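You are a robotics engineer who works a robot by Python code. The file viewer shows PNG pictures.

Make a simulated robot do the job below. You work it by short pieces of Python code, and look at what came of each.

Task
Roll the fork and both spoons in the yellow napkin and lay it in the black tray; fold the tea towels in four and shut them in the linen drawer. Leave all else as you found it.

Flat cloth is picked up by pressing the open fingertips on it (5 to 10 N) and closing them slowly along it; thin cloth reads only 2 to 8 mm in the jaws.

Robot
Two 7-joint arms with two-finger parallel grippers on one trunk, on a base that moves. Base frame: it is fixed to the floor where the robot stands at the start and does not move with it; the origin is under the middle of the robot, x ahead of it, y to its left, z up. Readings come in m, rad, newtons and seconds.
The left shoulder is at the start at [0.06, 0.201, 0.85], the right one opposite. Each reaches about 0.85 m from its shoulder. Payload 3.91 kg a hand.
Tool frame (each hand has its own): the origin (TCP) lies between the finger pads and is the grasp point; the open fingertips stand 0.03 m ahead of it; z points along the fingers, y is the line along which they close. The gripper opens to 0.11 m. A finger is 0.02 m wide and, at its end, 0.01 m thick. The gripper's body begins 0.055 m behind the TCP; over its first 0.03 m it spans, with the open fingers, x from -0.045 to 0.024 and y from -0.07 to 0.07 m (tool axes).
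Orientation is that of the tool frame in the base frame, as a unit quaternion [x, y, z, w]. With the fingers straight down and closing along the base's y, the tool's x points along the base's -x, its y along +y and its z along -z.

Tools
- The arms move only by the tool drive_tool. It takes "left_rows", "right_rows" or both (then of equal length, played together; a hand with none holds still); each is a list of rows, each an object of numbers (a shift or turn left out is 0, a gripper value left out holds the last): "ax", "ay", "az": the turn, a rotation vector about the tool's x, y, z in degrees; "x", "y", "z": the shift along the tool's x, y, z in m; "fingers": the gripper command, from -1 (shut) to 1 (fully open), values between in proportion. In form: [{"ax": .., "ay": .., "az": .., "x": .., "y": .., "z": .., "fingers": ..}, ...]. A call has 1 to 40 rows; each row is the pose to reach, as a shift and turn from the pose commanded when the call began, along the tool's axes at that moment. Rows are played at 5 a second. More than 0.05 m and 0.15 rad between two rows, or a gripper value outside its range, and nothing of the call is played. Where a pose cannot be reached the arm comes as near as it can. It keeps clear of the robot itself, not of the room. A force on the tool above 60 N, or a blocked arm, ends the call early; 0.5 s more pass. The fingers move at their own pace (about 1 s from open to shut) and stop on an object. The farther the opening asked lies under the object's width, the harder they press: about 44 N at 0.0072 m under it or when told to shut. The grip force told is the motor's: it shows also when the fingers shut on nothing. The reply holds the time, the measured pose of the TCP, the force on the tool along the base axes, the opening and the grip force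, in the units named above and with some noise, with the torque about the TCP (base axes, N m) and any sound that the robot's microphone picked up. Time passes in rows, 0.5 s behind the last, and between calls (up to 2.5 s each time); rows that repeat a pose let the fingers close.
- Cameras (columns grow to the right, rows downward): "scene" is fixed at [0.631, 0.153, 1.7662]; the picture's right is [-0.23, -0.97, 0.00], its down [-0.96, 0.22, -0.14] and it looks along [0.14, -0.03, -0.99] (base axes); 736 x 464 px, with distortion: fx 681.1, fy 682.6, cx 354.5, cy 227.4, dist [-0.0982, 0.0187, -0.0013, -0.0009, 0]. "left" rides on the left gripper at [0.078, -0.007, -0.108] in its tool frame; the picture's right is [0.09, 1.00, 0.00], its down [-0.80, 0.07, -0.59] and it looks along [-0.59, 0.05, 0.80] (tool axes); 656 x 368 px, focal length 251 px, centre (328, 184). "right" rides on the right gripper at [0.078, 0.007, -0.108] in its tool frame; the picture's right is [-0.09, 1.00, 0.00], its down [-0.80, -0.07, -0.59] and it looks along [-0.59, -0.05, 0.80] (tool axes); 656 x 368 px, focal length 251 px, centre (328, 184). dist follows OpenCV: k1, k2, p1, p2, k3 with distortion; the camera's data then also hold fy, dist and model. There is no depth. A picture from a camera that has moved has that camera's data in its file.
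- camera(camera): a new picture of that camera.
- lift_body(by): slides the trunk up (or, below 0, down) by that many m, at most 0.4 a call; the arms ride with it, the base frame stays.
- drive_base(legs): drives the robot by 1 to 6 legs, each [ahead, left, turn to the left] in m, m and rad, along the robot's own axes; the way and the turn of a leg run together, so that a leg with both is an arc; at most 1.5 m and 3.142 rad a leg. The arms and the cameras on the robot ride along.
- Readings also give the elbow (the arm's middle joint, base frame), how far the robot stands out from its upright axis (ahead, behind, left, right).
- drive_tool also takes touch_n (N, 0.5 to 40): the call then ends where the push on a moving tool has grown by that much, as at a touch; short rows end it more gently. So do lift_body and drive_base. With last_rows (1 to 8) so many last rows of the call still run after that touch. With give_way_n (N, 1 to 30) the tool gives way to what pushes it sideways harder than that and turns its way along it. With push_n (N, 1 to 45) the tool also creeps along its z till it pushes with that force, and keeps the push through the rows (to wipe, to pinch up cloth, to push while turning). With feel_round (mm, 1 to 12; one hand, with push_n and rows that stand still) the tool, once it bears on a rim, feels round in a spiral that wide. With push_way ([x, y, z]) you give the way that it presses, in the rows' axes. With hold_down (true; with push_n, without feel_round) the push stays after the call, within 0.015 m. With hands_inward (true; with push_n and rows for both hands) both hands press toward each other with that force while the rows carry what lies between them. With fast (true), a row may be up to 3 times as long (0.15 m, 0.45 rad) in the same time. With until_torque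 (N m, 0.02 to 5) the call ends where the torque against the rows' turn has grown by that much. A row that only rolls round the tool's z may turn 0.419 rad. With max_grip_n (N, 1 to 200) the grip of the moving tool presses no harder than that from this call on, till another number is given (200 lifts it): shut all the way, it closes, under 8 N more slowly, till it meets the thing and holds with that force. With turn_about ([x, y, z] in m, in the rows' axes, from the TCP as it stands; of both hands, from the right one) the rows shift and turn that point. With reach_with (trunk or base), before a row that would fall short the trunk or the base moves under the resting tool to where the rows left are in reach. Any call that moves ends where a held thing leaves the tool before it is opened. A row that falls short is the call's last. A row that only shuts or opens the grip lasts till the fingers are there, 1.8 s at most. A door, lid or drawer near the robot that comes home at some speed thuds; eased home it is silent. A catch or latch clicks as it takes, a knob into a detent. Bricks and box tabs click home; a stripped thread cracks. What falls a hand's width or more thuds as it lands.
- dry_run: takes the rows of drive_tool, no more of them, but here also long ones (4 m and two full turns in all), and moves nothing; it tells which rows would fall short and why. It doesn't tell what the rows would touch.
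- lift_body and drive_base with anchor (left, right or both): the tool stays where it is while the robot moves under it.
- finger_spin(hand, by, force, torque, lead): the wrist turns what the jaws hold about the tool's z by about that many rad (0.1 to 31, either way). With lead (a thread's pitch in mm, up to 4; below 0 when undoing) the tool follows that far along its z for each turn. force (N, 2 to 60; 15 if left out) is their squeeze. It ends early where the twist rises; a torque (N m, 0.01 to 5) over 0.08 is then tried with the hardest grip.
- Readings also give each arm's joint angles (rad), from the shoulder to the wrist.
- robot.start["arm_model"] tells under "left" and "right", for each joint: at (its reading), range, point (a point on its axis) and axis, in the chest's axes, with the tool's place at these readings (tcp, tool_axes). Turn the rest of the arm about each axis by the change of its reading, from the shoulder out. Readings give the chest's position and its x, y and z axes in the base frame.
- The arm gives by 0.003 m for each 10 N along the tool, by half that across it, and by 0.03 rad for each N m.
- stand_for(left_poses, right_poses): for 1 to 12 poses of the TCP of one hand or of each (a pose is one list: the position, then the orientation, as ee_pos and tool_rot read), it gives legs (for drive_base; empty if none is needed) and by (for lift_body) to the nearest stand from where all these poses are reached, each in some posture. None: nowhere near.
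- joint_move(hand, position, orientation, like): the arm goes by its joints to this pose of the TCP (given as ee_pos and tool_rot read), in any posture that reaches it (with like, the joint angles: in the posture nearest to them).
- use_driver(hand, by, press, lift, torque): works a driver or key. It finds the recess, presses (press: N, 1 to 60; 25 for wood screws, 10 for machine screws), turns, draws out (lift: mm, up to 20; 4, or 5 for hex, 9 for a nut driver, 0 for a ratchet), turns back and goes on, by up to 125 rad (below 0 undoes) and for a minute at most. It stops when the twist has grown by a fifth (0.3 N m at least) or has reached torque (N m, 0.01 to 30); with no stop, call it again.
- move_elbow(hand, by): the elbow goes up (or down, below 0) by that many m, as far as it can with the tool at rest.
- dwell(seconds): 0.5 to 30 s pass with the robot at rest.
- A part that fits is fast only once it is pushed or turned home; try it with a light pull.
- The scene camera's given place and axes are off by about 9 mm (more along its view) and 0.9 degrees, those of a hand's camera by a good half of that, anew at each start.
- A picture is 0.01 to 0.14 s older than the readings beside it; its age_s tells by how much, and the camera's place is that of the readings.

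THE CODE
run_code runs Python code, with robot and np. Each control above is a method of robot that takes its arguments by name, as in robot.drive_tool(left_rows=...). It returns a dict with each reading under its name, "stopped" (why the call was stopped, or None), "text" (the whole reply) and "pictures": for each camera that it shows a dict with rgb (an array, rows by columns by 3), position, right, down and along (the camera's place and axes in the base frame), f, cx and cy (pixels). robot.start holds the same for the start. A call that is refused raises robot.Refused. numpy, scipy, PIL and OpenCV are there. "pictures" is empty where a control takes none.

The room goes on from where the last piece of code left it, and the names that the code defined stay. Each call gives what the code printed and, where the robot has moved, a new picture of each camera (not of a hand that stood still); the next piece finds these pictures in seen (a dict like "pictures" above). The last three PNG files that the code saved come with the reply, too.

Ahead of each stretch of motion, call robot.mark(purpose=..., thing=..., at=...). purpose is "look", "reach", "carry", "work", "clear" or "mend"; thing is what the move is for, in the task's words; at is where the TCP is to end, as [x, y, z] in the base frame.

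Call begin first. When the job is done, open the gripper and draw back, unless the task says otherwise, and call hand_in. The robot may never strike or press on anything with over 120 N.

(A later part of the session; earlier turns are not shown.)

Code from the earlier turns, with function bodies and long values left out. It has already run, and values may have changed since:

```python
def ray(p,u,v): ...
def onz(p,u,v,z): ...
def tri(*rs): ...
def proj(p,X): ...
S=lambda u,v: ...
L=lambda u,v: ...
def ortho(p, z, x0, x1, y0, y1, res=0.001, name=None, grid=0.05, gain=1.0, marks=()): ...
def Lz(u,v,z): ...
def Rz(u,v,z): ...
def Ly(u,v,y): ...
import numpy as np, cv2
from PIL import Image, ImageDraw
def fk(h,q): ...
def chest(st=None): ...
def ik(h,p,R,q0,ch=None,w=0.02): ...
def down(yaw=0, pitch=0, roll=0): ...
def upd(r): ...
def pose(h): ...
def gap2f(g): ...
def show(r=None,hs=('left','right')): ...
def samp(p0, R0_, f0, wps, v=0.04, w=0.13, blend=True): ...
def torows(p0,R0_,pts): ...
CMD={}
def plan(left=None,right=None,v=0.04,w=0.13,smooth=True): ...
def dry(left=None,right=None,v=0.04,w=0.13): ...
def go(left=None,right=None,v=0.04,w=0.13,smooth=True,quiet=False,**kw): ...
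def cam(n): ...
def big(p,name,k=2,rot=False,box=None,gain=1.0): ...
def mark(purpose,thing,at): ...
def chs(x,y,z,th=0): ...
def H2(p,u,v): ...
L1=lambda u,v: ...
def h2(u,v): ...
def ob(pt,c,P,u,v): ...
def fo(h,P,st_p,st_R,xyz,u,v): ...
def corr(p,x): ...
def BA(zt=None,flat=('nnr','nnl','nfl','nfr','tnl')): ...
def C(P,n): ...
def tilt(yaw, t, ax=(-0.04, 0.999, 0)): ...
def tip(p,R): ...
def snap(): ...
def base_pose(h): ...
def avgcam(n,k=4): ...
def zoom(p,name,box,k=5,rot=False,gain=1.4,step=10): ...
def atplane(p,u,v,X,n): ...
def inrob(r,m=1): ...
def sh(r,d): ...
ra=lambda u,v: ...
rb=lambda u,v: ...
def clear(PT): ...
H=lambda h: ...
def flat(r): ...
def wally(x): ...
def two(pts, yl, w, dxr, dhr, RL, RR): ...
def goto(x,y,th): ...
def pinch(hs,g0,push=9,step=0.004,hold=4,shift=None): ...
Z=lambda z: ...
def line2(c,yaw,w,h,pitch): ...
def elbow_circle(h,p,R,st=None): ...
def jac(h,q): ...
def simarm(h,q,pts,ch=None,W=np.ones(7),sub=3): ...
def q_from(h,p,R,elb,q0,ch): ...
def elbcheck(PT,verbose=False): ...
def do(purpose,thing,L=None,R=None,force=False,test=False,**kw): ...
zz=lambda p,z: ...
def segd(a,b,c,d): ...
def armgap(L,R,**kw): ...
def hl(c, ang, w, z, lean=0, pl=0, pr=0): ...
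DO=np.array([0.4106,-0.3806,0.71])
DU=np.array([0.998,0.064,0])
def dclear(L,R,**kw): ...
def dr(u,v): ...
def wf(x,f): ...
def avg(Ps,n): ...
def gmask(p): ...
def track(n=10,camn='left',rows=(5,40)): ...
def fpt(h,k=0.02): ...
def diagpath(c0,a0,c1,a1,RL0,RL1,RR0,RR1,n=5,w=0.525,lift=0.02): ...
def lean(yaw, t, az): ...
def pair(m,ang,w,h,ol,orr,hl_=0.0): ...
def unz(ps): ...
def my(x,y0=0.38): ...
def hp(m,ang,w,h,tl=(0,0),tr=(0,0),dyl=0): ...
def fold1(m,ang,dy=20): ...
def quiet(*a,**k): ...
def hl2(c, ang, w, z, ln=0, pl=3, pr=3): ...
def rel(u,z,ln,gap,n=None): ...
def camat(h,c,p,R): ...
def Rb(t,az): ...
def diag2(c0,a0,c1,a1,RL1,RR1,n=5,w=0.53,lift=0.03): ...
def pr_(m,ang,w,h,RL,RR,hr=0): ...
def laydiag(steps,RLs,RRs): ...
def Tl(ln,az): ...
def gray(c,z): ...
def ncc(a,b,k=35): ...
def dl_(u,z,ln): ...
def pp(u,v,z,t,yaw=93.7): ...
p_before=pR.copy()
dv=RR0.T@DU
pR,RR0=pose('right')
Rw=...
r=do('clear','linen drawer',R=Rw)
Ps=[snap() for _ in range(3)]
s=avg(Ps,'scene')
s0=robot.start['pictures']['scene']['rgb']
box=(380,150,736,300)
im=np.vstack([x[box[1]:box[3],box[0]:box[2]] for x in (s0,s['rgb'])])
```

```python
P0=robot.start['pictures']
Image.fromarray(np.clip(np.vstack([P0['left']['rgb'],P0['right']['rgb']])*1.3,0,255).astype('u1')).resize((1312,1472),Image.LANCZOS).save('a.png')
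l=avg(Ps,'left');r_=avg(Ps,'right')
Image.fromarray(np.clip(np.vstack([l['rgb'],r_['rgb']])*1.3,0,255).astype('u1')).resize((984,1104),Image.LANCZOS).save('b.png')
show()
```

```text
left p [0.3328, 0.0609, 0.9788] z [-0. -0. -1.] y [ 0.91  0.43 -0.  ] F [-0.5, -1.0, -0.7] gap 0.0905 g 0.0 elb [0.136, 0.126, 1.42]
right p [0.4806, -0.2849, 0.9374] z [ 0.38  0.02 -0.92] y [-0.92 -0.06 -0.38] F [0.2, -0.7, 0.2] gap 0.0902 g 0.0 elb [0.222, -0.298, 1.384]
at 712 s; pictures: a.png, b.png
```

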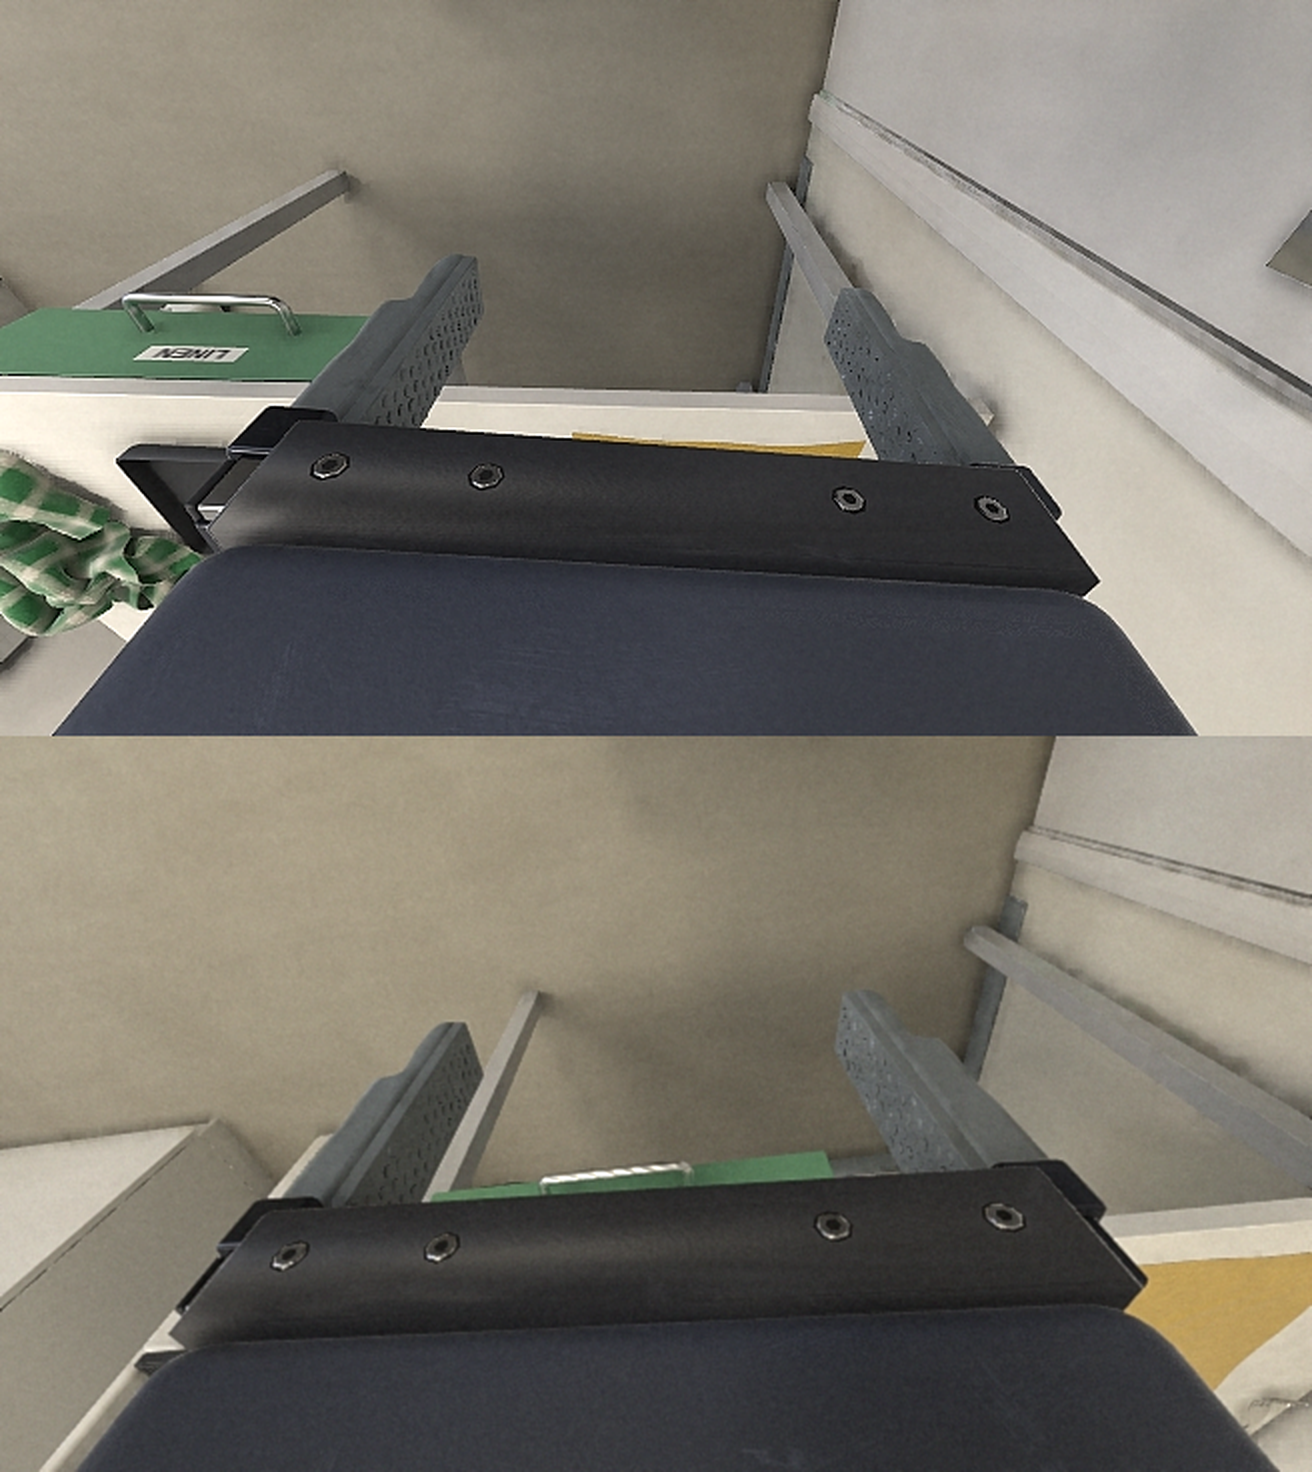

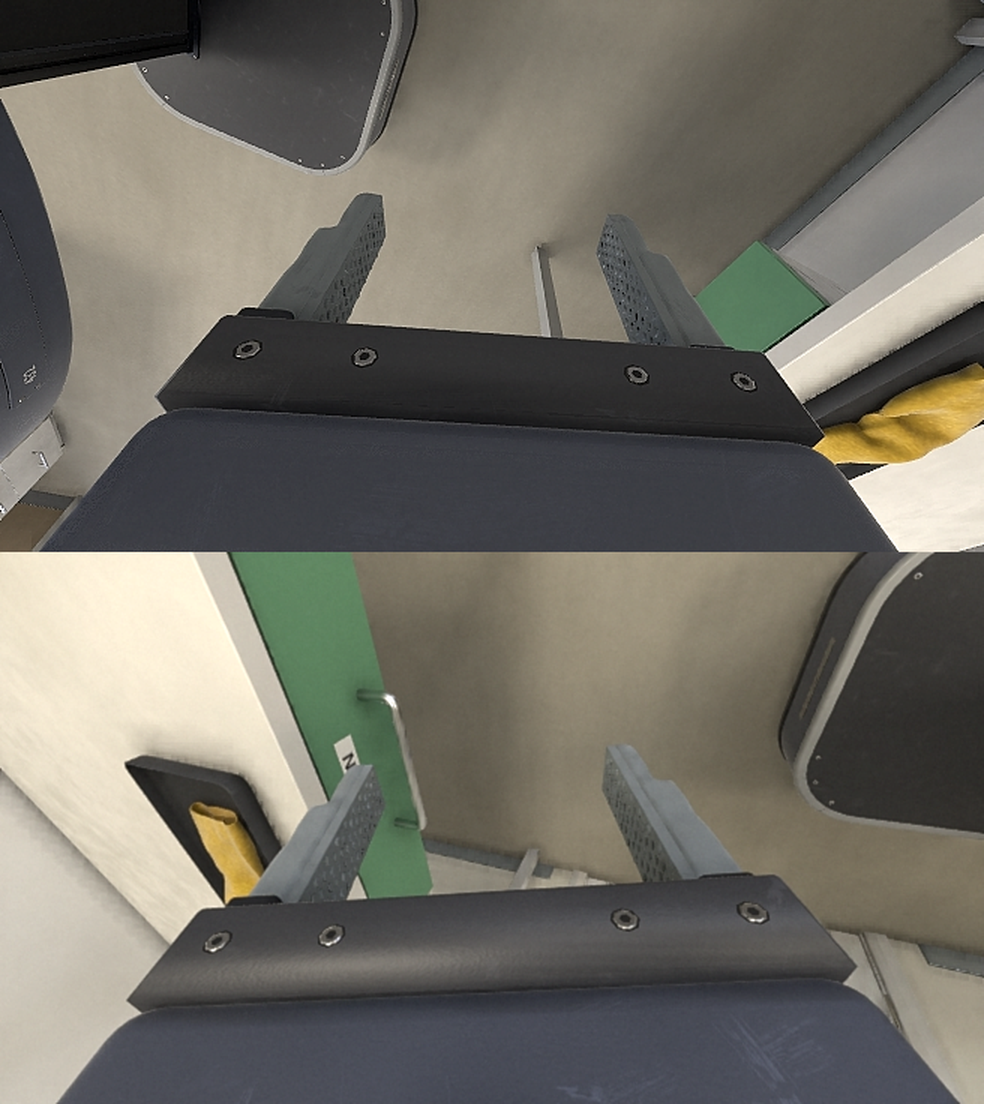

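Request:
hand_in()

```text
Handed in.
```

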